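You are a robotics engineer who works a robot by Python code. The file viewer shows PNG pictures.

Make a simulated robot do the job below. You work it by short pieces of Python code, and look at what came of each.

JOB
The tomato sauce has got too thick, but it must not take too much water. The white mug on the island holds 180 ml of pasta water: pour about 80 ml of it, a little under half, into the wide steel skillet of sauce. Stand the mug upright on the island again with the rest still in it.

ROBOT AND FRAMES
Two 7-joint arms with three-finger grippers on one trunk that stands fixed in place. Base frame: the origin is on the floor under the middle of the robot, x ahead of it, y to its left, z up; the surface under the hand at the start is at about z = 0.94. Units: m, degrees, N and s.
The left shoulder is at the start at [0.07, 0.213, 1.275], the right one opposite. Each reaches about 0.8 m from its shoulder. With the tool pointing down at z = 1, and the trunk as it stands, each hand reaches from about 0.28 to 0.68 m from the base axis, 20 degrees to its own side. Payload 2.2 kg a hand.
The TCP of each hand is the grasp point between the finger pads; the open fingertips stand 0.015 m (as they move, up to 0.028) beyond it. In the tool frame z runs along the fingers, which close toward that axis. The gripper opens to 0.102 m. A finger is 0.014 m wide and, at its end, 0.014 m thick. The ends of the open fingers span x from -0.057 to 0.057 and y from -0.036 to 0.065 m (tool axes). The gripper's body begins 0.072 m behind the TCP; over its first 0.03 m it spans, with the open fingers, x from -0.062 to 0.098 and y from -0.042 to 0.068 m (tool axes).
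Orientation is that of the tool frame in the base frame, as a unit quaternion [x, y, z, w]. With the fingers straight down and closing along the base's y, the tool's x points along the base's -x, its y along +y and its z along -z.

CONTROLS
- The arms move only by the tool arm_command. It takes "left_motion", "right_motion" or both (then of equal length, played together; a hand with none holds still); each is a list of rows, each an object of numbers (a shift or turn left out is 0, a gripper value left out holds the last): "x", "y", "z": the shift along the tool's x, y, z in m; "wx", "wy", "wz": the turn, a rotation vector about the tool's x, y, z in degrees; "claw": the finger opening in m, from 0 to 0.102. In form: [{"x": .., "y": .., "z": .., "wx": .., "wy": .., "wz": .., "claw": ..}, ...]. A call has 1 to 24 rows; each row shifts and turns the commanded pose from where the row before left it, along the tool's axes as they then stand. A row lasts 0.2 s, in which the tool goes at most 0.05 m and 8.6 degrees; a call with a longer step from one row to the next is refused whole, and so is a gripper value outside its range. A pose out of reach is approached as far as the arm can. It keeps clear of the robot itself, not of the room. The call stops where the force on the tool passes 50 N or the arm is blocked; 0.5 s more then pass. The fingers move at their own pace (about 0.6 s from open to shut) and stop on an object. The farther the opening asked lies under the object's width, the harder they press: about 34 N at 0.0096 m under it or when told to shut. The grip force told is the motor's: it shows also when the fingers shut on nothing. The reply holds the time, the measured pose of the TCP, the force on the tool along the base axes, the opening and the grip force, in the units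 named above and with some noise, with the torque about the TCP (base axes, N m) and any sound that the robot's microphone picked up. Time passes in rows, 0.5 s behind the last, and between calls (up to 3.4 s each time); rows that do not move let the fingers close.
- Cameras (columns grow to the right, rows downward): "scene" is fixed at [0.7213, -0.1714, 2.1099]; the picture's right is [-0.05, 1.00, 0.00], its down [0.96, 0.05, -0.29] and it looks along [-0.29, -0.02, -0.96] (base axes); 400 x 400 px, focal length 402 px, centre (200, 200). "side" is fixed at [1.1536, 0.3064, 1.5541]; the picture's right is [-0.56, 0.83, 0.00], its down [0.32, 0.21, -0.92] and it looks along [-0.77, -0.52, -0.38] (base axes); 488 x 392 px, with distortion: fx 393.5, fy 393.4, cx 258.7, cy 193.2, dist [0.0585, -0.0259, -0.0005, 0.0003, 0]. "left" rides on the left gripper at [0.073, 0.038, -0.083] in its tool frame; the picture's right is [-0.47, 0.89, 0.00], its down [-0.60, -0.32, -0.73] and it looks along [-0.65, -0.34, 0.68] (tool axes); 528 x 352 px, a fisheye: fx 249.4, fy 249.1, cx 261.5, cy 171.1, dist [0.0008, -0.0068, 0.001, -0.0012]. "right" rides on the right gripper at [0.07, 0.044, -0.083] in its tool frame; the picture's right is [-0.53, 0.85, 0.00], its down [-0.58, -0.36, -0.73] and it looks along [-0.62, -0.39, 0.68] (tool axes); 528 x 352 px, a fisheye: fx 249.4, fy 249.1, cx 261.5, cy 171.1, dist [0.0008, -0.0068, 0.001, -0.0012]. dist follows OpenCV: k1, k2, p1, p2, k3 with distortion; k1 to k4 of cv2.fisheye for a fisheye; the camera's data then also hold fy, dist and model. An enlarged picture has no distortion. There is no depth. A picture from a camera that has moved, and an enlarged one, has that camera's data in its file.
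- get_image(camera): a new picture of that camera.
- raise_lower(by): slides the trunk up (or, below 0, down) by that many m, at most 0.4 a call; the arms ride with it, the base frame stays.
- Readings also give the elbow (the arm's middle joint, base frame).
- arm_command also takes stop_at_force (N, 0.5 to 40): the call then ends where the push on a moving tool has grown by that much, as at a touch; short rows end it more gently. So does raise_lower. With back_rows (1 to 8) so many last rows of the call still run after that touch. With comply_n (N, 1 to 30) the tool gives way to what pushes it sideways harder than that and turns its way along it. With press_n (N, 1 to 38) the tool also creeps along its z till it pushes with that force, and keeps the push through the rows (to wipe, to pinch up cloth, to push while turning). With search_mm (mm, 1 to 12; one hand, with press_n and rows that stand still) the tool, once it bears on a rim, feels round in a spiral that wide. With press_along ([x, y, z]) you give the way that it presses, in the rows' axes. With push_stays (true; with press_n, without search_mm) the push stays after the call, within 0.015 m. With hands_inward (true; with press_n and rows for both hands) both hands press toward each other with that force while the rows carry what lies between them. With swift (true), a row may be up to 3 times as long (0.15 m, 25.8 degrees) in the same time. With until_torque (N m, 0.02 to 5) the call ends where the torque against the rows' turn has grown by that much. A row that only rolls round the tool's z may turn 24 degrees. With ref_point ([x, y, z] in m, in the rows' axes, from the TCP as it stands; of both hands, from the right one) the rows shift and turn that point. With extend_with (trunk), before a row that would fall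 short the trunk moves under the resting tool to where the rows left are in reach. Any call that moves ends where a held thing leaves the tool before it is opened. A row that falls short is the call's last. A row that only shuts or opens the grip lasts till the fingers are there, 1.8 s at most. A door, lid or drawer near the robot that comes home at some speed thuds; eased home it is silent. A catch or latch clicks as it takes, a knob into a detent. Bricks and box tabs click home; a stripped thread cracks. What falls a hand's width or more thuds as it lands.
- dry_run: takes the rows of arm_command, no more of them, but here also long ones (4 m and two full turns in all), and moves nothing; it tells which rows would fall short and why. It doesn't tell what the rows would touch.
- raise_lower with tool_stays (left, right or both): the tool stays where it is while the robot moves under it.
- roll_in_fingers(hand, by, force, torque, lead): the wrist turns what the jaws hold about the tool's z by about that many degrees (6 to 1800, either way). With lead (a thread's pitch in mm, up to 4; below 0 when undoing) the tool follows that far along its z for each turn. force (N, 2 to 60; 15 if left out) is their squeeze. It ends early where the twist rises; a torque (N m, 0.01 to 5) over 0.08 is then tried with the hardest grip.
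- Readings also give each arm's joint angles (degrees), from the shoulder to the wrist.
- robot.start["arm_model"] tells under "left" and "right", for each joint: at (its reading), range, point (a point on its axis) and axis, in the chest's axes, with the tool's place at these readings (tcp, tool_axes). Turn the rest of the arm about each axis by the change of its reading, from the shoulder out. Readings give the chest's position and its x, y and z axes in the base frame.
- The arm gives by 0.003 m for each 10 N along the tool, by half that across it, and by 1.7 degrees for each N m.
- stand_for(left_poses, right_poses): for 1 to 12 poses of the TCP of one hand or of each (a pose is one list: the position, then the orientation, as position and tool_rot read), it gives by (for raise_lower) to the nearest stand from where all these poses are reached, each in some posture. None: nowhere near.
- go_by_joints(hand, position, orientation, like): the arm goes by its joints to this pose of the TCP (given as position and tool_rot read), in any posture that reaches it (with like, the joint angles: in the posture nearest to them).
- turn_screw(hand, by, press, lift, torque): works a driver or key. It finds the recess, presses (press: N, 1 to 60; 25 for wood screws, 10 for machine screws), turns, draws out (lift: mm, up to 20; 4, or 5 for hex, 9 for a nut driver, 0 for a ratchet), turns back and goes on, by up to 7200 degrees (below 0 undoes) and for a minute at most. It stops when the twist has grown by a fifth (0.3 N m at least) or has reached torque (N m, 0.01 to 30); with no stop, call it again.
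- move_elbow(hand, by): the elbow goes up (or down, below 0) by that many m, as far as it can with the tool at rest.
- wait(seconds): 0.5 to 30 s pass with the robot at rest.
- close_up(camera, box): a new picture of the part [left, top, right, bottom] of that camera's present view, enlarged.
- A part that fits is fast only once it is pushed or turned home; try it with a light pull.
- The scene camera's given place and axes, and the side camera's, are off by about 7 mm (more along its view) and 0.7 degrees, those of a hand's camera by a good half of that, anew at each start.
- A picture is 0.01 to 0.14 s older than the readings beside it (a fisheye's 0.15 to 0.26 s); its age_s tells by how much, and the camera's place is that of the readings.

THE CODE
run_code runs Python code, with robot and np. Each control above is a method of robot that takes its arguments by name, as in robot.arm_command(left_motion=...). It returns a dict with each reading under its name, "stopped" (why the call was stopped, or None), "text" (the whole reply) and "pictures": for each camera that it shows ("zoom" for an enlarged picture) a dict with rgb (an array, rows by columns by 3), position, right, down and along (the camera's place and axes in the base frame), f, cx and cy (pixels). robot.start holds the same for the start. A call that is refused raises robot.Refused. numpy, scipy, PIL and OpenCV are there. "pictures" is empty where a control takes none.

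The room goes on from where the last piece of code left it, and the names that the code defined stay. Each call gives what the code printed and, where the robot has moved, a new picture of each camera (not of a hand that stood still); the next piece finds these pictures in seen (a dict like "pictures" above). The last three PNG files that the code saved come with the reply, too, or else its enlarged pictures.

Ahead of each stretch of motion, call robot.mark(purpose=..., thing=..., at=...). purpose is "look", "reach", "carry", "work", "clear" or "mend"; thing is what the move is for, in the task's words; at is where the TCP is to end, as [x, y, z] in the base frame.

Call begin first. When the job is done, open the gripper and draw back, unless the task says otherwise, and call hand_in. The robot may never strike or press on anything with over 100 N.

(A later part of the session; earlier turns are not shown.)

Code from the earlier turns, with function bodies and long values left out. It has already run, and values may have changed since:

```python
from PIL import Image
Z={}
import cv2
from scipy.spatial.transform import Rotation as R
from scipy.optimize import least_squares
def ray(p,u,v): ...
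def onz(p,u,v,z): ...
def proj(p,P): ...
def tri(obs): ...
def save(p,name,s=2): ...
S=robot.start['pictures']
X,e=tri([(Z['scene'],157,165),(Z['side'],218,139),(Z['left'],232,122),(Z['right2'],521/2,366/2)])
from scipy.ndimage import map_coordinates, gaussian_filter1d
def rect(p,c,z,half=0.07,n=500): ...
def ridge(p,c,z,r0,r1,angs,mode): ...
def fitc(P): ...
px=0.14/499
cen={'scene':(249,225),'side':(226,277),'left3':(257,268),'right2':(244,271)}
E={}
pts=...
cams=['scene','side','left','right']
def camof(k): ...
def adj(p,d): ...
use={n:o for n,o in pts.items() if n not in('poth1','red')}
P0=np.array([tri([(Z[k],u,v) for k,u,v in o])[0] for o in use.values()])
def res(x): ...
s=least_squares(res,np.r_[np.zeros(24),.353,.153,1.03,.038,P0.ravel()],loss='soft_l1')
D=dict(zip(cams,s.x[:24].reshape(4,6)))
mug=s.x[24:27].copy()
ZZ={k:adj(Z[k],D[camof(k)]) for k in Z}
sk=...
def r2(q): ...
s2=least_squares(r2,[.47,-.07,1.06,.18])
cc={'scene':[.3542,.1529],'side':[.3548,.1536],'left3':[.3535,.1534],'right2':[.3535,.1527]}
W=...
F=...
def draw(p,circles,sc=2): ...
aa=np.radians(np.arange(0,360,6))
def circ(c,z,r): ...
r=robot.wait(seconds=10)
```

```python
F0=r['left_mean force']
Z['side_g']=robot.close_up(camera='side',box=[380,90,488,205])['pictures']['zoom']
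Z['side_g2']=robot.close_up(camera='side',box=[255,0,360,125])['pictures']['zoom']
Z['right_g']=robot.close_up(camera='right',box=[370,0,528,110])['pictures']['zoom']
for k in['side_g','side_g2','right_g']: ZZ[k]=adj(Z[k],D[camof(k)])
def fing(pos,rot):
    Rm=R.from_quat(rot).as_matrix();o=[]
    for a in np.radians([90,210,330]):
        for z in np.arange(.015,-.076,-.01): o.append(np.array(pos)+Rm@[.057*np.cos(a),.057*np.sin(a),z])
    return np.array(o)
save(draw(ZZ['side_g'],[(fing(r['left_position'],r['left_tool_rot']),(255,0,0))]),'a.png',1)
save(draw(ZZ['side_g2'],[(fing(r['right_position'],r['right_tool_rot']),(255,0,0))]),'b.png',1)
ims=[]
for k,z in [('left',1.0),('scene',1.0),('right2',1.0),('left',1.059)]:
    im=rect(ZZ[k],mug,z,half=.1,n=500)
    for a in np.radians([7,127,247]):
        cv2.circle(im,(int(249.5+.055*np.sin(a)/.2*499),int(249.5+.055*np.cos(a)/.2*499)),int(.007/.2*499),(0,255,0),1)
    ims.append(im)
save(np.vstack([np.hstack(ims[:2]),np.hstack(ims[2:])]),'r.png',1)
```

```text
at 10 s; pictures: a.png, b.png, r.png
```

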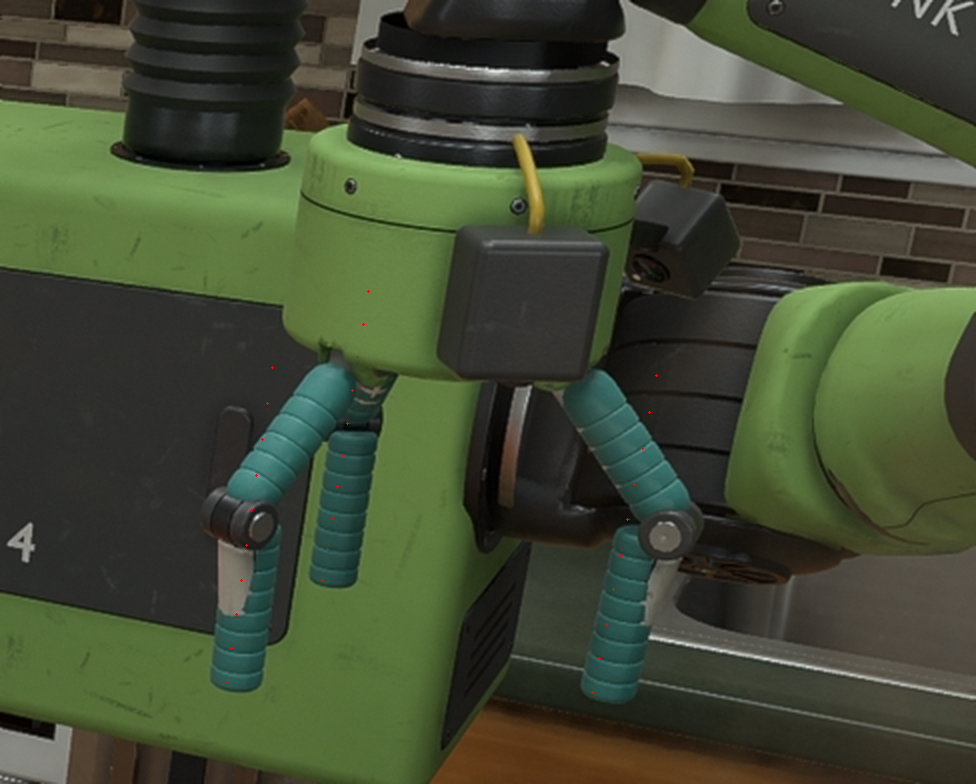

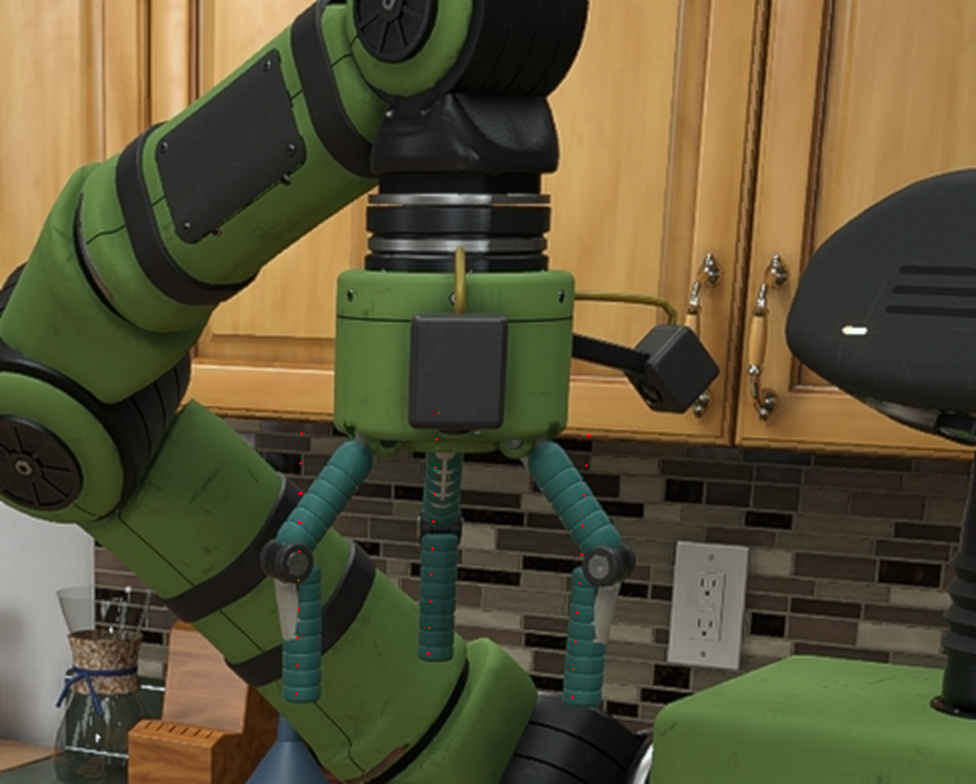

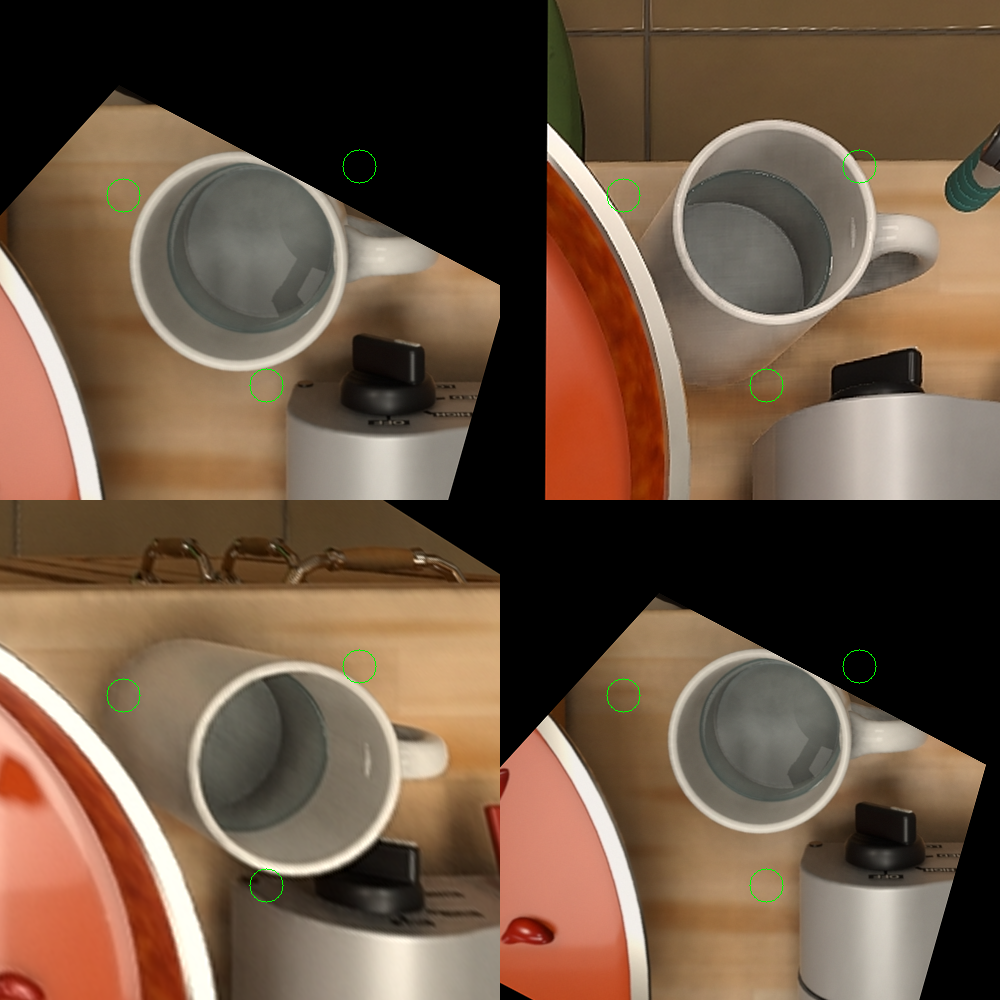

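```python
SS={k:adj(S[k],D[k]) for k in S}
pot=[(ZZ['side2'],800/2,430/2),(ZZ['side2'],860/2,352/2),(ZZ['side2'],970/2,335/2),(ZZ['side2'],850/2,535/2),(ZZ['side2'],970/2,620/2),(ZZ['scene2'],755/2,480/2),(ZZ['scene2'],797/2,390/2),(ZZ['scene2'],797/2,597/2),(ZZ['right2'],885/2,730/2),(ZZ['right2'],950/2,777/2),(ZZ['right2'],1050/2,500/2)]
t=least_squares(lambda q:[np.hypot(*(onz(p,u,v,q[2])[:2]-q[:2]))-q[3] for p,u,v in pot],[.54,.39,1.2,.15]);print('pot',t.x,abs(t.fun).max())
R0=R.from_quat([0,1,0,0])
Rz=lambda a:R.from_euler('z',a,degrees=True)
def rows_from(p0,Q0,poses,claws=None):
    rows=[];p=np.array(p0,float);Q=Q0
    for i,(pn,Qn) in enumerate(poses):
        d=Q.inv().apply(np.array(pn)-p);w=np.degrees((Q.inv()*Qn).as_rotvec())
        row=dict(zip(['x','y','z','wx','wy','wz'],[float(v) for v in np.r_[d,w]]))
        if claws is not None and claws[i] is not None: row['claw']=float(claws[i])
        rows.append(row);p=np.array(pn);Q=Qn
    return rows
GY=-85
Qg=Rz(GY)*R0
G=np.array([mug[0],mug[1],1.014])
lip_t=Qg.inv().apply([.038*np.cos(np.radians(185)),.038*np.sin(np.radians(185)),.020])
def pourpose(th,az,lip):
    d=np.array([np.cos(np.radians(az)),np.sin(np.radians(az)),0])
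    Q=R.from_rotvec(np.cross([0,0,1],d)*np.radians(th))*Rz(az-185)*Qg
    return np.array(lip)-Q.apply(lip_t),Q
p0=np.array(r['left_position']);Q0=R.from_quat(r['left_tool_rot'])
for az in [120,135,150,170]:
    ps=[(G+[0,0,.08],Qg),(G,Qg),(G+[0,0,.15],Qg)]+[pourpose(th,az,[.44,-.04,z]) for th,z in[(15,1.17),(45,1.12),(55,1.11),(65,1.10),(75,1.10)]]
    o=robot.dry_run(left_motion=rows_from(p0,Q0,ps));print(az,o['text'],o.keys())
```

```text
pot [0.5527 0.3752 1.1948 0.125 ] 0.004974526171959329
120 every row is in reach dict_keys(['stopped', 'text', 'every row is in reach', 'pictures'])
135 every row is in reach dict_keys(['stopped', 'text', 'every row is in reach', 'pictures'])
150 every row is in reach dict_keys(['stopped', 'text', 'every row is in reach', 'pictures'])
170 every row is in reach dict_keys(['stopped', 'text', 'every row is in reach', 'pictures'])
at 10 s; pictures: scene, side
```

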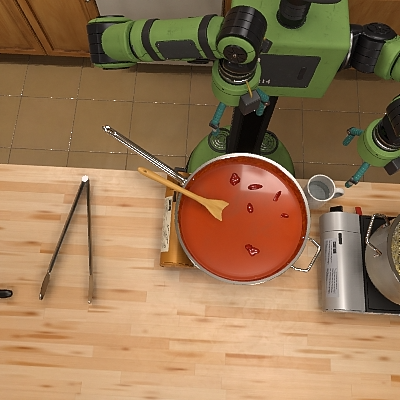

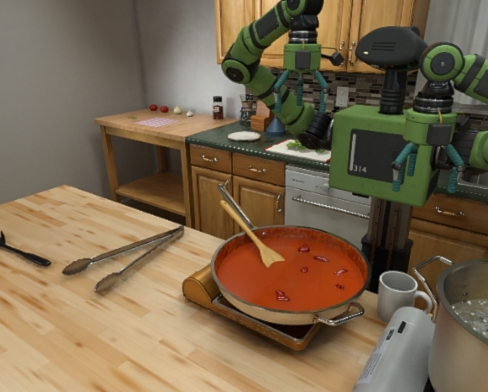

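```python
AM=robot.start['arm_model']['left']
chest=np.array([0,0,1.2749])
def fk(q):
    T=np.eye(4);P=[]
    for i in range(7):
        a=np.array(AM['axis'][i]);a=a/np.linalg.norm(a);c=np.array(AM['point'][i])
        P.append(T[:3,:3]@c+T[:3,3]+chest)
        Rm=R.from_rotvec(a*np.radians(q[i]-AM['at'][i])).as_matrix();M=np.eye(4);M[:3,:3]=Rm;M[:3,3]=c-Rm@c;T=T@M
    return T[:3,:3]@AM['tcp']+T[:3,3]+chest,R.from_matrix(T[:3,:3]@np.array(AM['tool_axes']).T),np.array(P)
def ik(q,p,Q):
    q=np.array(q,float)
    def err(q):
        a,b,_=fk(q);return np.r_[p-a,.3*(Q*b.inv()).as_rotvec()]
    for _ in range(6):
        e=err(q);J=np.stack([(e-err(q+np.eye(7)[i]*.01))/.01 for i in range(7)],1);q+=np.linalg.pinv(J)@e
    return q
def interp(a,b,n,ease=False):
    out=[]
    for t in np.arange(1,n+1)/n:
        if ease:t=t*t*(3-2*t)
        out.append((a[0]+(b[0]-a[0])*t,R.from_rotvec((b[1]*a[1].inv()).as_rotvec()*t)*a[1]))
    return out
obst=np.vstack([circ([.5527,.3752],1.195,.125),np.linspace([.46,.235,1.185],[.533,.211,1.185],6),np.linspace([.46,.235,1.185],[.475,.29,1.15],4)])
def segd(a,b,P):
    t=np.clip((P-a)@(b-a)/((b-a)@(b-a)),0,1);return np.linalg.norm(P-a-t[:,None]*(b-a),axis=1).min()
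for az in [120,135,150]:
    q=np.array(AM['at']);cur=(p0,Q0)
    ps=[(G+[0,0,.08],Qg),(G,Qg),(G+[0,0,.15],Qg)]+[pourpose(th,az,[.44,-.04,z]) for th,z in[(20,1.17),(45,1.12),(65,1.10)]]
    for n in ps:
        for pp in interp(cur,n,8): q=ik(q,*pp)
        cur=n;a,b,P=fk(q)
        print(az,q.round(0),'elb',P[3].round(3),'wr',P[5].round(3),'pot',round(segd(P[3],P[5],obst),3),round(segd(a,P[5],obst),3),'rh',round(segd(a,P[5],np.array([[.322,-.134,1.385],[.322,-.134,1.45]])),3))
```

```text
120 [ 87.  49. -80. 131.  94. -97.  -3.] elb [0.289 0.423 1.269] wr [0.354 0.153 1.308] pot 0.149 0.134 rh 0.299
120 [ 78.  49. -87. 131.  80. -90.  -4.] elb [0.283 0.424 1.23 ] wr [0.354 0.153 1.228] pot 0.128 0.134 rh 0.329
120 [  96.   47.  -74.  128.  106. -104.   -2.] elb [0.293 0.416 1.305] wr [0.354 0.153 1.378] pot 0.174 0.134 rh 0.289
120 [ 92.  12. -75.  96.  85. -87. -66.] elb [0.37  0.251 1.291] wr [ 0.425 -0.014  1.365] pot 0.136 0.283 rh 0.16
120 [ 78.  27. -75. 117.  63. -64. -60.] elb [0.346 0.325 1.222] wr [0.385 0.055 1.284] pot 0.091 0.218 rh 0.223
120 [ 62.  36. -72. 125.  40. -45. -56.] elb [0.305 0.367 1.161] wr [0.36  0.098 1.216] pot 0.122 0.172 rh 0.274
135 [ 87.  49. -80. 131.  94. -97.  -3.] elb [0.289 0.423 1.269] wr [0.354 0.153 1.308] pot 0.149 0.134 rh 0.299
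135 [ 78.  49. -87. 131.  80. -90.  -4.] elb [0.283 0.424 1.23 ] wr [0.354 0.153 1.228] pot 0.128 0.134 rh 0.329
135 [  96.   47.  -74.  128.  106. -104.   -2.] elb [0.293 0.416 1.305] wr [0.354 0.153 1.378] pot 0.174 0.134 rh 0.289
135 [ 94.  12. -77.  97.  82. -88. -50.] elb [0.37  0.249 1.3  ] wr [ 0.418 -0.018  1.365] pot 0.143 0.28 rh 0.152
135 [ 82.  25. -81. 120.  52. -70. -37.] elb [0.354 0.314 1.242] wr [0.362 0.038 1.284] pot 0.096 0.24 rh 0.203
135 [ 69.  32. -82. 130.  20. -59. -28.] elb [0.324 0.35  1.182] wr [0.327 0.073 1.216] pot 0.106 0.212 rh 0.261
150 [ 87.  49. -80. 131.  94. -97.  -3.] elb [0.289 0.423 1.269] wr [0.354 0.153 1.308] pot 0.149 0.134 rh 0.299
150 [ 78.  49. -87. 131.  80. -90.  -4.] elb [0.283 0.424 1.23 ] wr [0.354 0.153 1.228] pot 0.128 0.134 rh 0.329
150 [  96.   47.  -74.  128.  106. -104.   -2.] elb [0.293 0.416 1.305] wr [0.354 0.153 1.378] pot 0.174 0.134 rh 0.289
150 [ 95.  11. -79.  97.  80. -90. -35.] elb [0.369 0.246 1.308] wr [ 0.414 -0.025  1.365] pot 0.151 0.274 rh 0.144
150 [ 88.  21. -86. 120.  47. -78. -17.] elb [0.362 0.294 1.267] wr [0.345 0.015 1.284] pot 0.11 0.26 rh 0.182
150 [ 80.  25. -94. 131.  13. -77.  -6.] elb [0.35  0.315 1.222] wr [0.302 0.04  1.216] pot 0.09 0.248 rh 0.242
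at 10 s; pictures: none, as the robot has not moved
```

```python
cmd=[(np.array([0.3796,0.1635,1.2909]),R0)]
def go(poses,claws=None,**kw):
    o=robot.arm_command(left_motion=rows_from(*cmd[0],poses,claws),**kw)
    cmd[0]=(np.array(poses[-1][0]),poses[-1][1])
    rep(o);return o
def rep(o):
    Q=R.from_quat(o['left_tool_rot'])
    print('t',o['time'],'stopped',o['stopped'],'pos',o['left_position'],'dp',np.array(o['left_position'])-cmd[0][0],'dr',np.degrees((Q*cmd[0][1].inv()).as_rotvec()).round(2),'tilt',round(np.degrees(np.arccos(np.clip(-Q.apply([0,0,1])[2],-1,1))),2))
    print({k:v for k,v in o.items() if (k.startswith('left_') and k not in('left_position',)) or 'sound' in k or k=='chest position'})
robot.mark(purpose='reach',thing='white mug',at=[float(v) for v in G])
r=go(interp(cmd[0],(G+[0,0,.065],Qg),16,True))
Z['left_pre']=robot.close_up(camera='left',box=[120,0,410,240])['pictures']['zoom']
p=Z['left_pre']
save(draw(p,[(circ(mug,mug[2],.0378),(255,0,0)),(fing(r['left_position'],r['left_tool_rot']),(255,255,0))]),'a.png',1)
```

```text
t 13.6 stopped None pos [0.3557, 0.1516, 1.0775] dp [ 0.002  -0.0016 -0.0015] dr [-0.01  0.32 -0.06] tilt 0.32
{'left_tool_rot': [0.676, 0.737, -0.002, -0.002], 'left_ft_force': [-0.1, 0.0, -0.4], 'left_wrist_torque': [-0.02, 0.03, -0.01], 'left_width': 0.0997, 'left_gripper_force': 0.2, 'left_joint angles': [92.5, 49.4, -89.1, 131.4, 93.4, -91.0, -3.1], 'left_elbow': [0.2863, 0.4263, 1.2871], 'chest position': [0.0002, -0.0003, 1.2749]}
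at 14 s; pictures: scene, left, side, a.png
```

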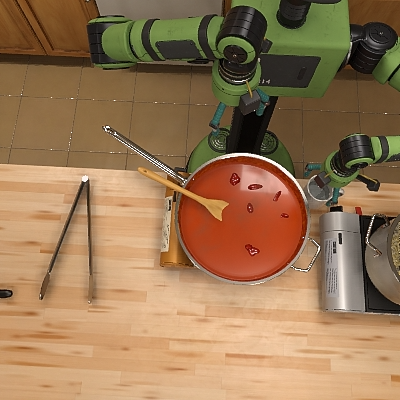

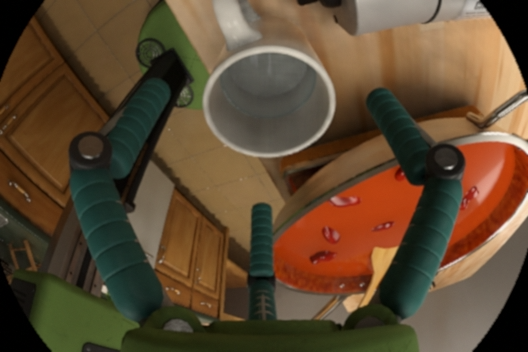

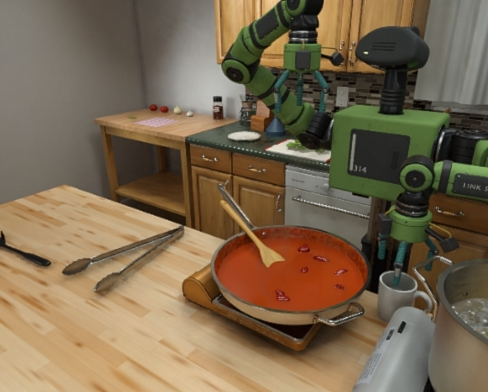

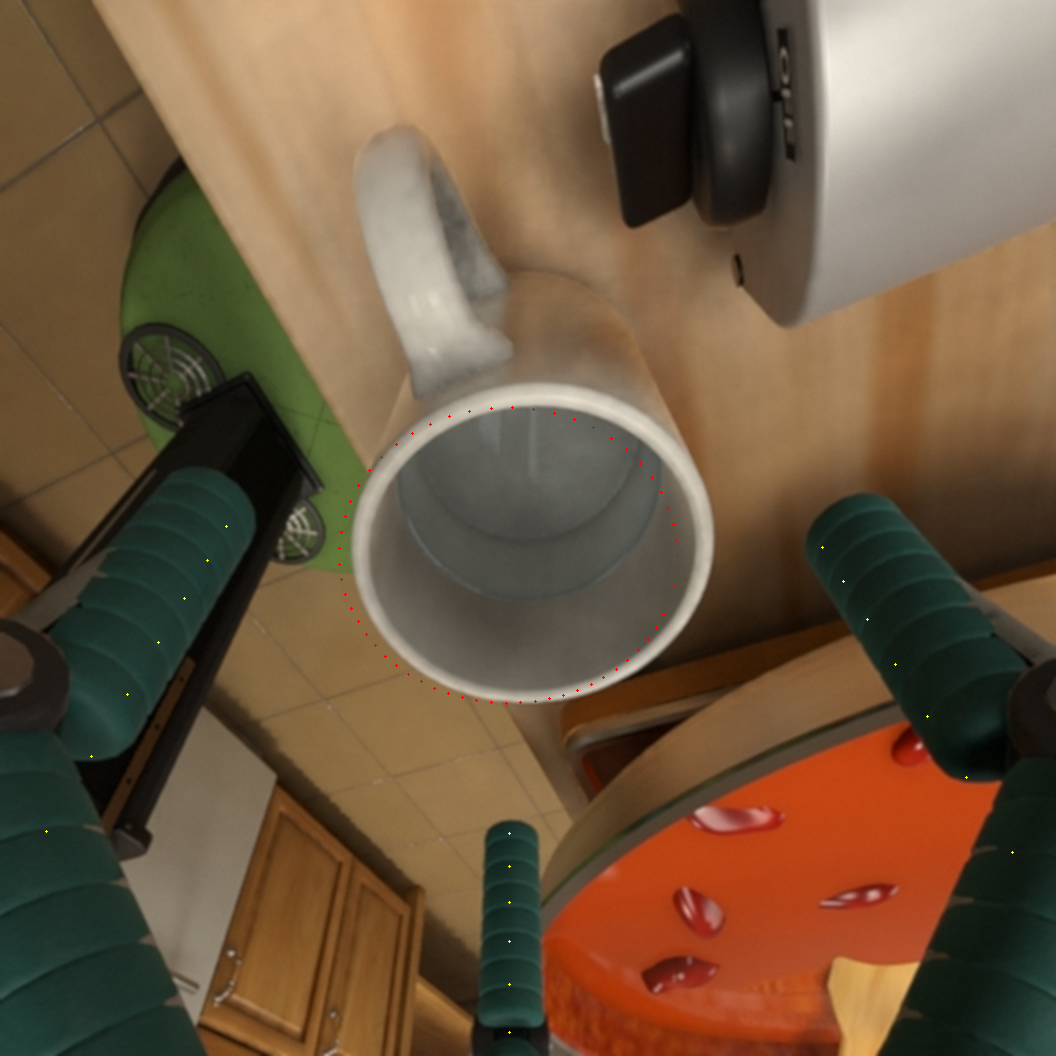

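```python
rpre=r
Tpre=(np.array(r['left_position']),R.from_quat(r['left_tool_rot']))
Z['left_fL']=robot.close_up(camera='left',box=[80,60,200,190])['pictures']['zoom']
Z['left_fR']=robot.close_up(camera='left',box=[345,70,470,200])['pictures']['zoom']
Z['left_m']=robot.close_up(camera='left',box=[190,20,350,175])['pictures']['zoom']
p=Z['left_pre'];a=p['rgb'].astype(float);teal=(a[...,1]-a[...,0])/(a.sum(2)+20)
FE=[];im=draw(p,[],2)
for ang in [90,210,330]:
    c=np.array([.057*np.cos(np.radians(ang)),.057*np.sin(np.radians(ang)),0])
    for z in np.arange(.009,-.024,-.002):
        A=proj(p,Tpre[0]+Tpre[1].apply(c+[0,0,z]))[0];B=proj(p,Tpre[0]+Tpre[1].apply(c+[0,0,z+.001]))[0]
        n=np.array([-(B-A)[1],(B-A)[0]]);n/=np.linalg.norm(n)
        for sg in(1,-1):
            ts=np.arange(0,50,.1);uv=A+sg*ts[:,None]*n
            if (uv[:,0].min()<0 or uv[:,0].max()>527):continue
            pr=map_coordinates(teal,[uv[:,1],uv[:,0]],order=1);i=np.argmax(pr<0.0)
            if i>0 and pr[min(i+30,len(pr)-1)]<-.04:
                FE.append((ang,uv[i]));cv2.circle(im,tuple(int(v) for v in uv[i]*2+.5),2,(255,255,0),-1)
save(im,'a.png',1);print(len(FE))
c0=onz(p,533/2,555/2,mug[2])
uv=ridge(Z['left_m'],onz(p,533/2,548/2,mug[2]),mug[2],.033,.043,np.arange(0,360,6),'max');cf,e=fitc(np.array([onz(Z['left_m'],*q,mug[2]) for q in uv]));print(cf,e)
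for m,(a_,b_) in {'fall':(cf[2],cf[2]+.004),'rise':(cf[2]-.004,cf[2])}.items():
    E['left_m',m]=ridge(Z['left_m'],cf,mug[2],a_,b_,np.arange(0,360,6),m)
T0=(np.array([0.3796,0.1636,1.2909]),R0)
TT={k:T0 for k in['left','left3']};TT.update({k:Tpre for k in['left_pre','left_m','left_fL','left_fR']})
def adjl(p,d,Q): return adj(p,np.r_[Q.apply(d[:3]),Q.apply(d[3:])])
use2={k:list(v) for k,v in use.items()}
use2['chunkA'].append(('left_pre',700/2,911/2));use2['spoon1'].append(('left_pre',833/2,957/2))
def mk(Dd): return {k:(adjl(Z[k],Dd['left'],TT[k][1]) if k in TT else adj(Z[k],Dd[camof(k)])) for k in Z}
def res2(x):
    Dd=dict(zip(cams,x[:24].reshape(4,6)));m=x[24:28];fr,fw=x[28:30];P=x[30:].reshape(-1,3);rs=[(fr-.057)/.0005,(fw-.007)/.0005]
    for c in cams:
        s=1 if c in('scene','side') else .55
        rs+=list(Dd[c][:3]/(.005*s))+list(Dd[c][3:]/np.radians(.45*s))
    ZZ=mk(Dd)
    for Pi,o in zip(P,use2.values()):
        for k,u,v in o:
            oo,d=ray(ZZ[k],u,v);rs+=list(np.cross(Pi-oo,d)/.001)
    for k in list(cen)+['left_m']:
        Q=np.array([onz(ZZ[k],*q,m[2]) for q in ((E[k,'rise']+E[k,'fall'])/2)[::3]])
        rs+=list((np.hypot(Q[:,0]-m[0],Q[:,1]-m[1])-m[3])/.0005)
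    for ang,q in FE:
        oo,d=ray(ZZ['left_pre'],*q);oo=Tpre[1].inv().apply(oo-Tpre[0]);d=Tpre[1].inv().apply(d)
        c=fr*np.array([np.cos(np.radians(ang)),np.sin(np.radians(ang))]);v=c-oo[:2]
        rs.append((abs(v[0]*d[1]-v[1]*d[0])/np.hypot(d[0],d[1])-fw)/.0005)
    return np.array(rs)
s=least_squares(res2,np.r_[np.zeros(24),.356,.153,1.03,.038,.057,.007,P0.ravel()],loss='soft_l1')
D=dict(zip(cams,s.x[:24].reshape(4,6)));print({c:(D[c][:3],np.degrees(D[c][3:])) for c in cams});print(s.x[24:30], np.sqrt(np.diag(np.linalg.inv(s.jac.T@s.jac)))[24:30],s.cost);print(dict(zip(use,s.x[30:].reshape(-1,3))))
ZZ=mk(D);mug=s.x[24:27].copy();RM=s.x[27]
s2=least_squares(r2,[.47,-.07,1.06,.18]);print('skillet',s2.x,abs(s2.fun).max())
save(draw(ZZ['left_m'],[(circ(mug,mug[2],RM),(255,0,0)),(circ(mug,mug[2]-.04,.035),(255,255,0))]),'b.png',1)
```

```text
86
[0.3598 0.1539 0.0382] 0.0005053955080062608
{'scene': (array([ 0.0063, -0.0017,  0.0047]), array([ 0.0317, -0.4186,  0.0625])), 'side': (array([-0.0013,  0.0009,  0.0023]), array([ 0.245 ,  0.0393, -0.1217])), 'left': (array([-0.0017, -0.0025,  0.0019]), array([ 0.3636, -0.068 , -0.4628])), 'right': (array([ 0.001 , -0.0003, -0.0001]), array([ 0.3175,  0.1986, -0.5805]))}
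[0.3566 0.1511 1.0327 0.038  0.0591 0.0069] [0.0004 0.0006 0.0028 0.0001 0.0005 0.0001] 139.1367059939257
{'chunkA': array([ 0.4235, -0.0479,  1.0228]), 'chunkB': array([0.443 , 0.0488, 1.0271]), 'chunkC': array([0.3857, 0.0285, 1.0263]), 'switch': array([0.4993, 0.199 , 1.0313]), 'spoon1': array([ 0.415 , -0.1076,  1.0242]), 'spoon2': array([ 0.4657, -0.1263,  1.0246]), 'poth2': array([0.5369, 0.2091, 1.1837]), 'skh1': array([0.5345, 0.1325, 1.0585]), 'skh2': array([0.596 , 0.0983, 1.0587]), 'knob': array([0.3965, 0.2194, 0.9971]), 'stovec': array([0.423 , 0.2624, 1.0084])}
skillet [ 0.456  -0.0711  1.0576  0.183 ] 0.005700333555770376
at 14 s; pictures: a.png, b.png
```

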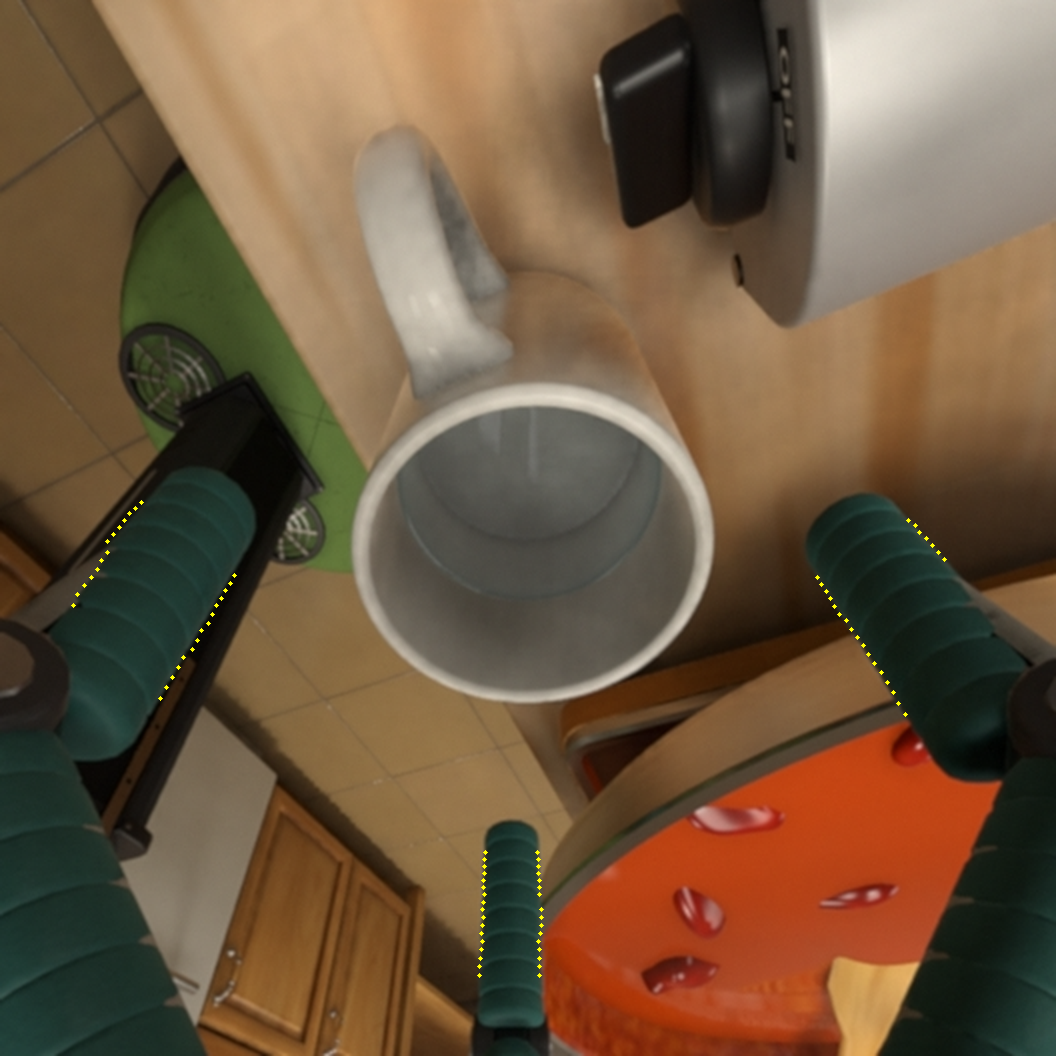

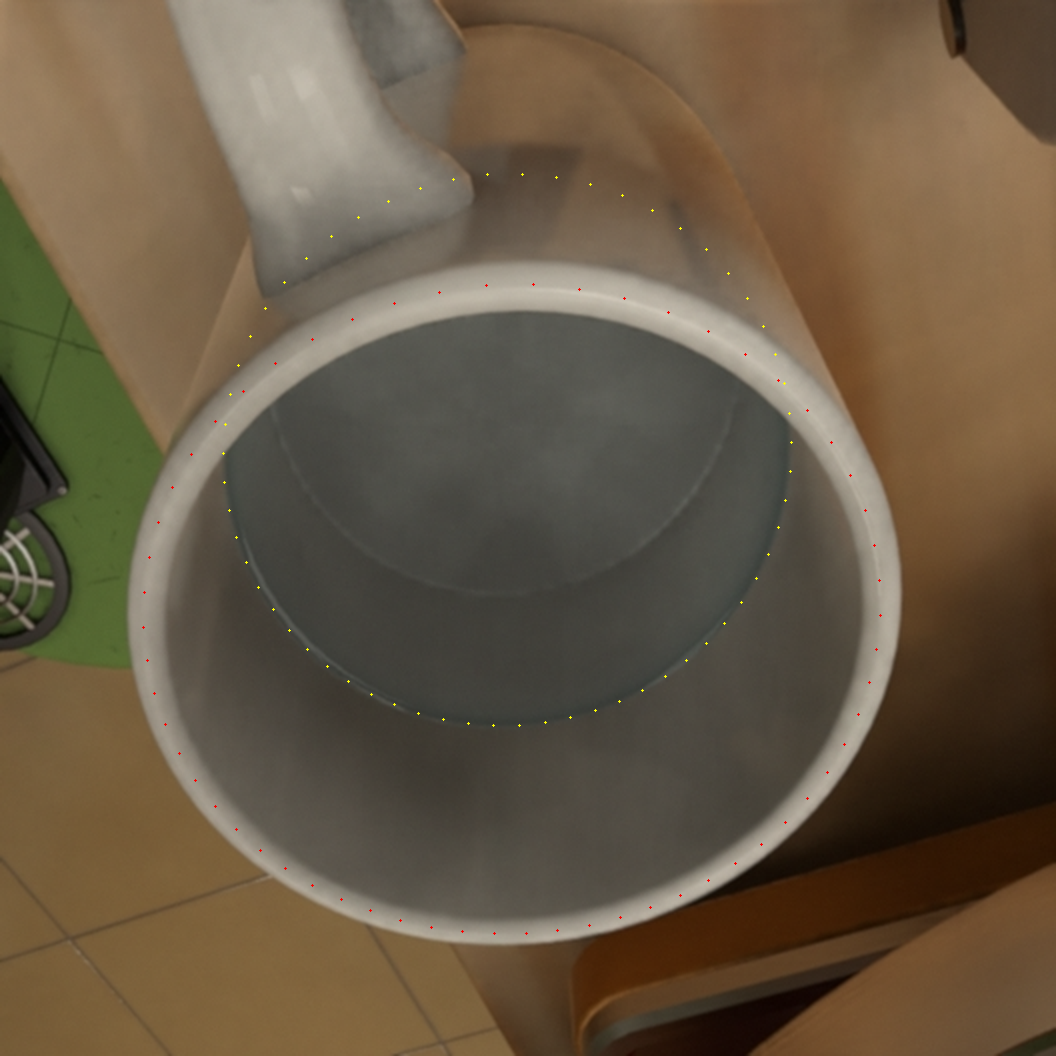

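```python
def camR(p): return R.from_matrix(np.stack([p['right'],p['down'],p['along']],1))
Ct=T0[1].inv().apply(S['left']['position']-T0[0]);Cr=T0[1].inv()*camR(S['left'])
def toolof(p):
    Q=camR(p)*Cr.inv();return p['position']-Q.apply(Ct),Q
for k in['left','left3','left_pre','left_m']: t=toolof(Z[k]);print(k,t[0],t[1].as_quat())
t=toolof(seen['left']);print(t[0],t[1].as_quat(),Ct)
g=robot.get_image(camera='left');print(g['text']);t=toolof(g['pictures']['left']);print(t[0],t[1].as_quat())
```

```text
left [0.3796 0.1636 1.2909] [0. 1. 0. 0.]
left3 [0.3796 0.1636 1.2909] [0. 1. 0. 0.]
left_pre [0.3531 0.1544 1.0768] [ 0.676   0.7369 -0.0016 -0.0012]
left_m [0.3531 0.1544 1.0768] [ 0.676   0.7369 -0.0016 -0.0012]
[0.3531 0.1544 1.0768] [ 0.676   0.7369 -0.0016 -0.0012] [ 0.0719  0.0397 -0.0828]
taken
[0.3531 0.1544 1.0768] [ 0.676   0.7369 -0.0016 -0.0012]
at 14 s; pictures: none, as the robot has not moved
```

```python
Tpre=toolof(Z['left_pre']);TT.update({k:Tpre for k in['left_pre','left_m','left_fL','left_fR']})
s=least_squares(res2,s.x,loss='soft_l1')
D=dict(zip(cams,s.x[:24].reshape(4,6)));print({c:(D[c][:3],np.degrees(D[c][3:])) for c in cams});print(s.x[24:30], np.sqrt(np.diag(np.linalg.inv(s.jac.T@s.jac)))[24:30],s.cost);print(dict(zip(use,s.x[30:].reshape(-1,3))))
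ZZ=mk(D);mug=s.x[24:27].copy();RM=s.x[27]
s2=least_squares(r2,[.47,-.07,1.06,.18]);print('skillet',s2.x,abs(s2.fun).max())
for m in['rise','fall']:print(m,fitc(np.array([onz(ZZ['left_m'],*q,mug[2]) for q in E['left_m',m]])))
for u,v in[(262,295),(472,195),(172,0),(345,0)]:
    P=onz(ZZ['left_m'],u/2,v/2,mug[2]-.016)-mug;print('handle',P,np.degrees(np.arctan2(P[1],P[0])))
print('stove corner',tri([(ZZ['left_pre'],790/2,327/2),(ZZ['scene'],368/2.5,780/2.5)]))
print('knob',tri([(ZZ['left_pre'],630/2,225/2),(ZZ['scene'],502/2.5,656/2.5),(ZZ['left'],381,163)]))
```

```text
{'scene': (array([ 0.0054, -0.0019,  0.0049]), array([ 0.0459, -0.356 ,  0.0025])), 'side': (array([-0.0017,  0.0011,  0.0018]), array([ 0.2667,  0.0686, -0.1871])), 'left': (array([-0.0004, -0.0063,  0.0015]), array([-0.4498,  0.0817, -0.318 ])), 'right': (array([-0.0004, -0.0002, -0.0002]), array([ 0.3715,  0.3481, -0.5982]))}
[0.3543 0.1521 1.0316 0.038  0.058  0.0068] [0.0004 0.0005 0.0027 0.0001 0.0005 0.0001] 136.55680138976285
{'chunkA': array([ 0.4211, -0.0473,  1.0216]), 'chunkB': array([0.4406, 0.0496, 1.0258]), 'chunkC': array([0.3832, 0.0294, 1.0248]), 'switch': array([0.4973, 0.1998, 1.0303]), 'spoon1': array([ 0.4126, -0.107 ,  1.0232]), 'spoon2': array([ 0.4633, -0.1259,  1.0234]), 'poth2': array([0.5352, 0.2099, 1.1828]), 'skh1': array([0.5325, 0.1332, 1.0573]), 'skh2': array([0.594 , 0.0989, 1.0575]), 'knob': array([0.3944, 0.2207, 0.9959]), 'stovec': array([0.4209, 0.2636, 1.0072])}
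skillet [ 0.4537 -0.0705  1.0565  0.1832] 0.005894769067396971
rise (array([0.3543, 0.1521, 0.0361]), np.float64(0.0001442297578802855))
fall (array([0.3544, 0.1521, 0.0399]), np.float64(0.00011872141120840632))
handle [-0.0105  0.0386 -0.016 ] 105.20626872781082
handle [ 0.0116  0.0388 -0.016 ] 73.38085600643171
handle [-0.0063  0.062  -0.016 ] 95.76076036206808
handle [ 0.0072  0.0565 -0.016 ] 82.69799897678121
stove corner (array([0.4269, 0.1599, 0.9772]), [np.float64(0.000307064788169339), np.float64(0.0003070647881693283)])
knob (array([0.3949, 0.194 , 0.9743]), [np.float64(0.0010493915736839955), np.float64(0.0007084701450130748), np.float64(0.0012677598447101486)])
at 14 s; pictures: none, as the robot has not moved
```

```python
G=np.array([.3550,.1518,1.0135])
robot.mark(purpose='reach',thing='white mug',at=[float(v) for v in G])
ps=interp(cmd[0],(G,Qg),8,True)
r=go(ps,stop_at_force=8)
if not r['stopped'] and np.linalg.norm(np.array(r['left_position'])-G)<.005:
    r=go([(G,Qg)]*5,[.090,.085,.080,.068,.068])
Z['left_g']=robot.close_up(camera='left',box=[110,60,420,320])['pictures']['zoom'];save(Z['left_g'],'a.png',2)
Z['side_gr']=robot.close_up(camera='side',box=[350,235,450,335])['pictures']['zoom'];save(Z['side_gr'],'b.png',2)
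print(toolof(Z['left_g'])[0])
```

```text
t 16.9 stopped None pos [0.3546, 0.1527, 1.0132] dp [-0.0004  0.0009 -0.0003] dr [ 0.07  0.25 -0.06] tilt 0.26
{'left_tool_rot': [0.676, 0.737, -0.001, -0.002], 'left_ft_force': [-0.2, 0.0, -0.3], 'left_wrist_torque': [0.01, 0.01, -0.01], 'left_width': 0.0997, 'left_gripper_force': 0.1, 'left_joint angles': [85.4, 49.1, -95.5, 130.4, 82.2, -85.1, -3.2], 'left_elbow': [0.2908, 0.4209, 1.2528], 'chest position': [0.0002, -0.0002, 1.2747]}
t 18.4 stopped None pos [0.3561, 0.1498, 1.0142] dp [ 0.0011 -0.002   0.0007] dr [-0.09  0.24 -0.06] tilt 0.26
{'left_tool_rot': [0.676, 0.737, -0.002, -0.001], 'left_ft_force': [1.4, -1.6, 0.9], 'left_mean force': [0.08, -0.94, 0.66], 'left_wrist_torque': [0.02, 0.0, -0.03], 'left_width': 0.0746, 'left_gripper_force': 28.8, 'left_joint angles': [85.5, 49.0, -95.4, 130.5, 82.2, -85.1, -3.1], 'left_elbow': [0.2907, 0.4222, 1.2567], 'chest position': [0.0002, -0.0007, 1.2747]}
[0.3556 0.1525 1.0127]
at 18 s; pictures: scene, left, side, a.png, b.png
```

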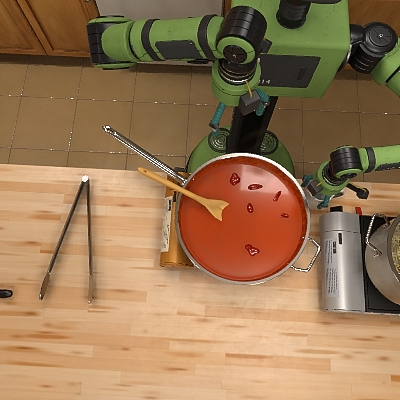

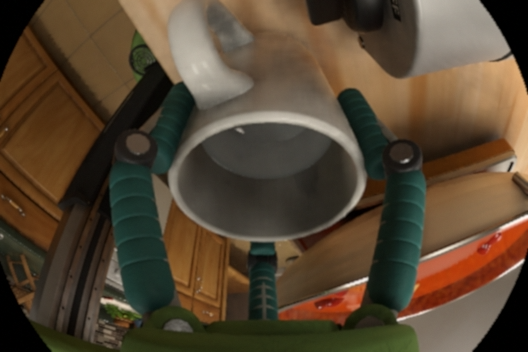

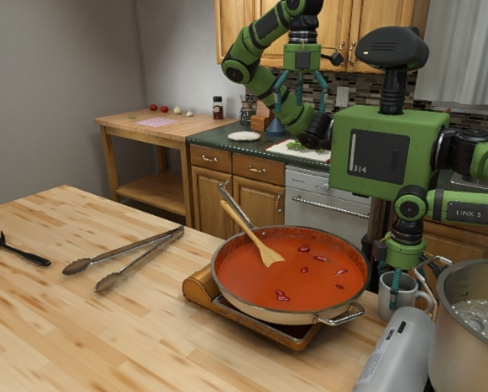

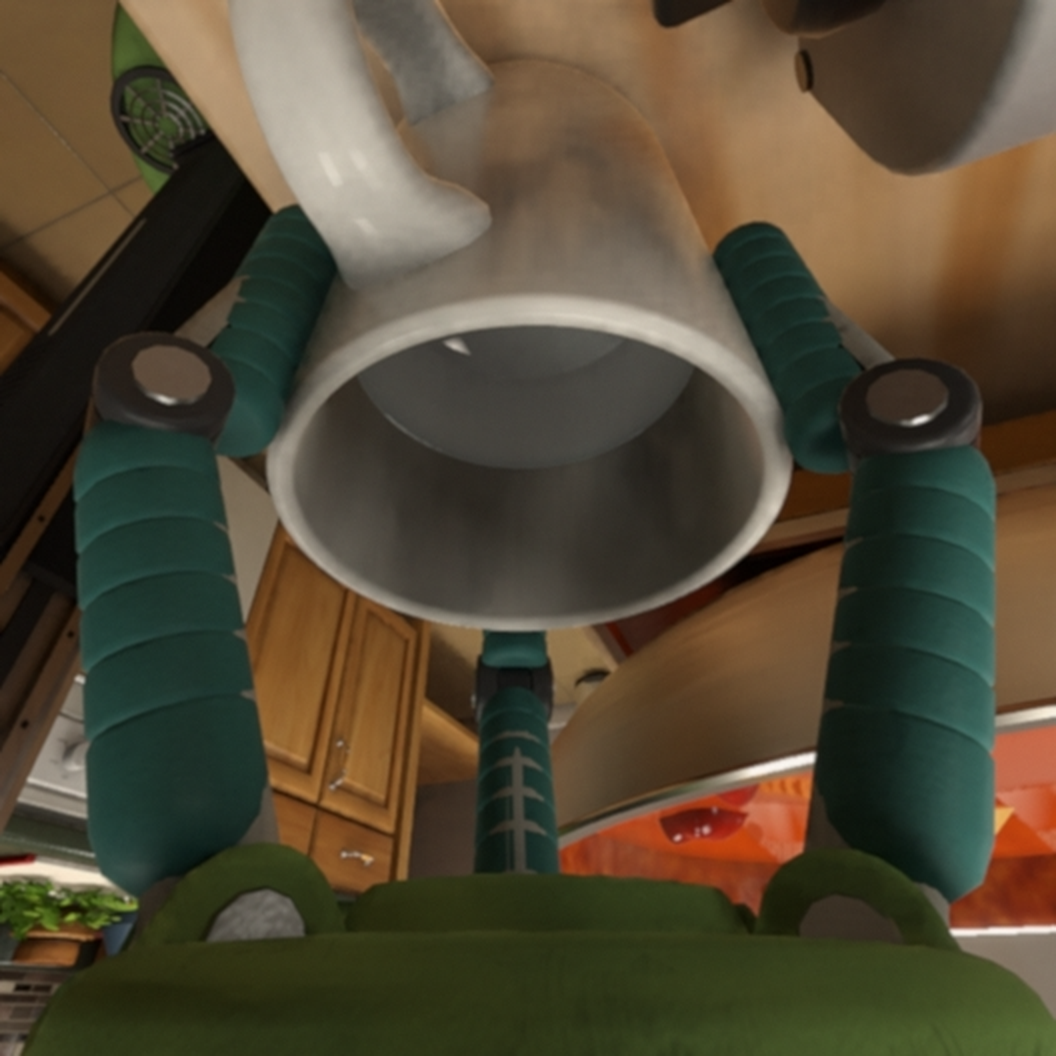

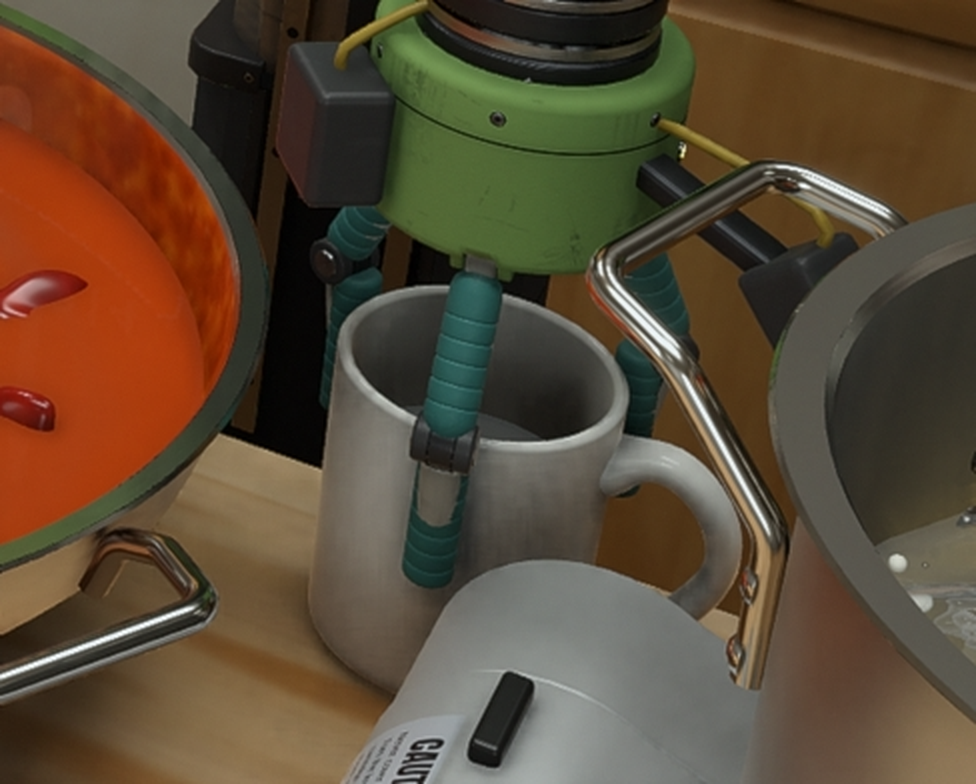

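```python
ss=lambda t:(lambda u:u*u*(3-2*u))(np.clip(t,0,1))
AZ=130;LIP=np.array([.442,-.035])
pe,Qe=pourpose(28,AZ,[*LIP,1.158]);print(pe)
ps=[]
for i in range(1,25):
    h=ss((i-8.5)/15.5);tl=ss((i-11)/13)
    p=G+(pe-G)*h;p[2]=G[2]+.152*ss(i/11)+(pe[2]-G[2]-.152)*tl
    ps.append((p,pourpose(28*tl,185+(AZ-185)*h,[0,0,0])[1]))
def mugpts(p,Q): return p+Q.apply(np.vstack([circ([0,0],z,.04) for z in(-.02,.01,.04,.075)]))
rim=circ([.454,-.07],1.058,.183);rim=np.vstack([np.linspace(rim[i-1],rim[i],5) for i in range(len(rim))])
from scipy.spatial.distance import cdist
q=np.array(r['left_joint angles']);rf=fing(r['right_position'],r['right_tool_rot']);chk=[]
for pp in ps:
    q=ik(q,*pp);a,b,P=fk(q);M=mugpts(*pp)
    chk.append([cdist(M,rim).min(),M[:,2].min(),cdist([pp[0]+pp[1].apply([.095,.05,-.09])],obst).min(),segd(P[3],P[5],obst),segd(a,P[5],rf),q[5]])
chk=np.array(chk);print(chk.min(0),chk[-1])
o=robot.dry_run(left_motion=rows_from(*cmd[0],ps));print(o['text'])
if 'every row is in reach' in o['text'] and chk[:,0].min()>.015 and chk[:,4].min()>.09:
    robot.mark(purpose='carry',thing='white mug of pasta water',at=[float(v) for v in pe])
    r=go(ps,[.064]+[None]*23)
    w1=robot.wait(seconds=12);rep(w1)
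    Z['left_c']=robot.close_up(camera='left',box=[110,60,420,320])['pictures']['zoom'];save(Z['left_c'],'a.png',2)
    Z['side_c']=robot.close_up(camera='side',box=[250,160,400,310])['pictures']['zoom'];save(Z['side_c'],'b.png',2)
```

```text
[ 0.4696 -0.0679  1.1582]
[  0.02     0.942    0.0656   0.1307   0.1223 -98.3214] [  0.1129   1.0732   0.2324   0.1399   0.1256 -75.5053]
every row is in reach
t 23.8 stopped None pos [0.4697, -0.0688, 1.1594] dp [ 0.0001 -0.0009  0.0012] dr [ 0.07 -0.06 -0.19] tilt 27.99
{'left_tool_rot': [0.912, 0.33, 0.083, 0.227], 'left_ft_force': [-0.1, -0.3, -5.5], 'left_wrist_torque': [0.05, 0.08, -0.01], 'left_width': 0.0746, 'left_gripper_force': 28.9, 'left_joint angles': [95.0, 18.5, -81.8, 104.8, 80.3, -75.8, -52.1], 'left_elbow': [0.3662, 0.2819, 1.3057], 'chest position': [0.0012, -0.0005, 1.2752]}
t 35.8 stopped None pos [0.4692, -0.0688, 1.1592] dp [-0.0004 -0.0009  0.001 ] dr [ 0.07 -0.06 -0.19] tilt 27.99
{'left_tool_rot': [0.912, 0.33, 0.083, 0.227], 'left_ft_force': [-0.1, 0.0, -5.7], 'left_mean force': [-0.08, -0.02, -4.66], 'left_wrist_torque': [0.04, 0.09, 0.01], 'left_width': 0.0746, 'left_gripper_force': 29.2, 'left_joint angles': [95.0, 18.5, -81.8, 104.9, 80.2, -75.8, -52.0], 'left_elbow': [0.3662, 0.2819, 1.3057], 'chest position': [0.0012, -0.0006, 1.2752]}
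at 36 s; pictures: scene, left, side, a.png, b.png
```

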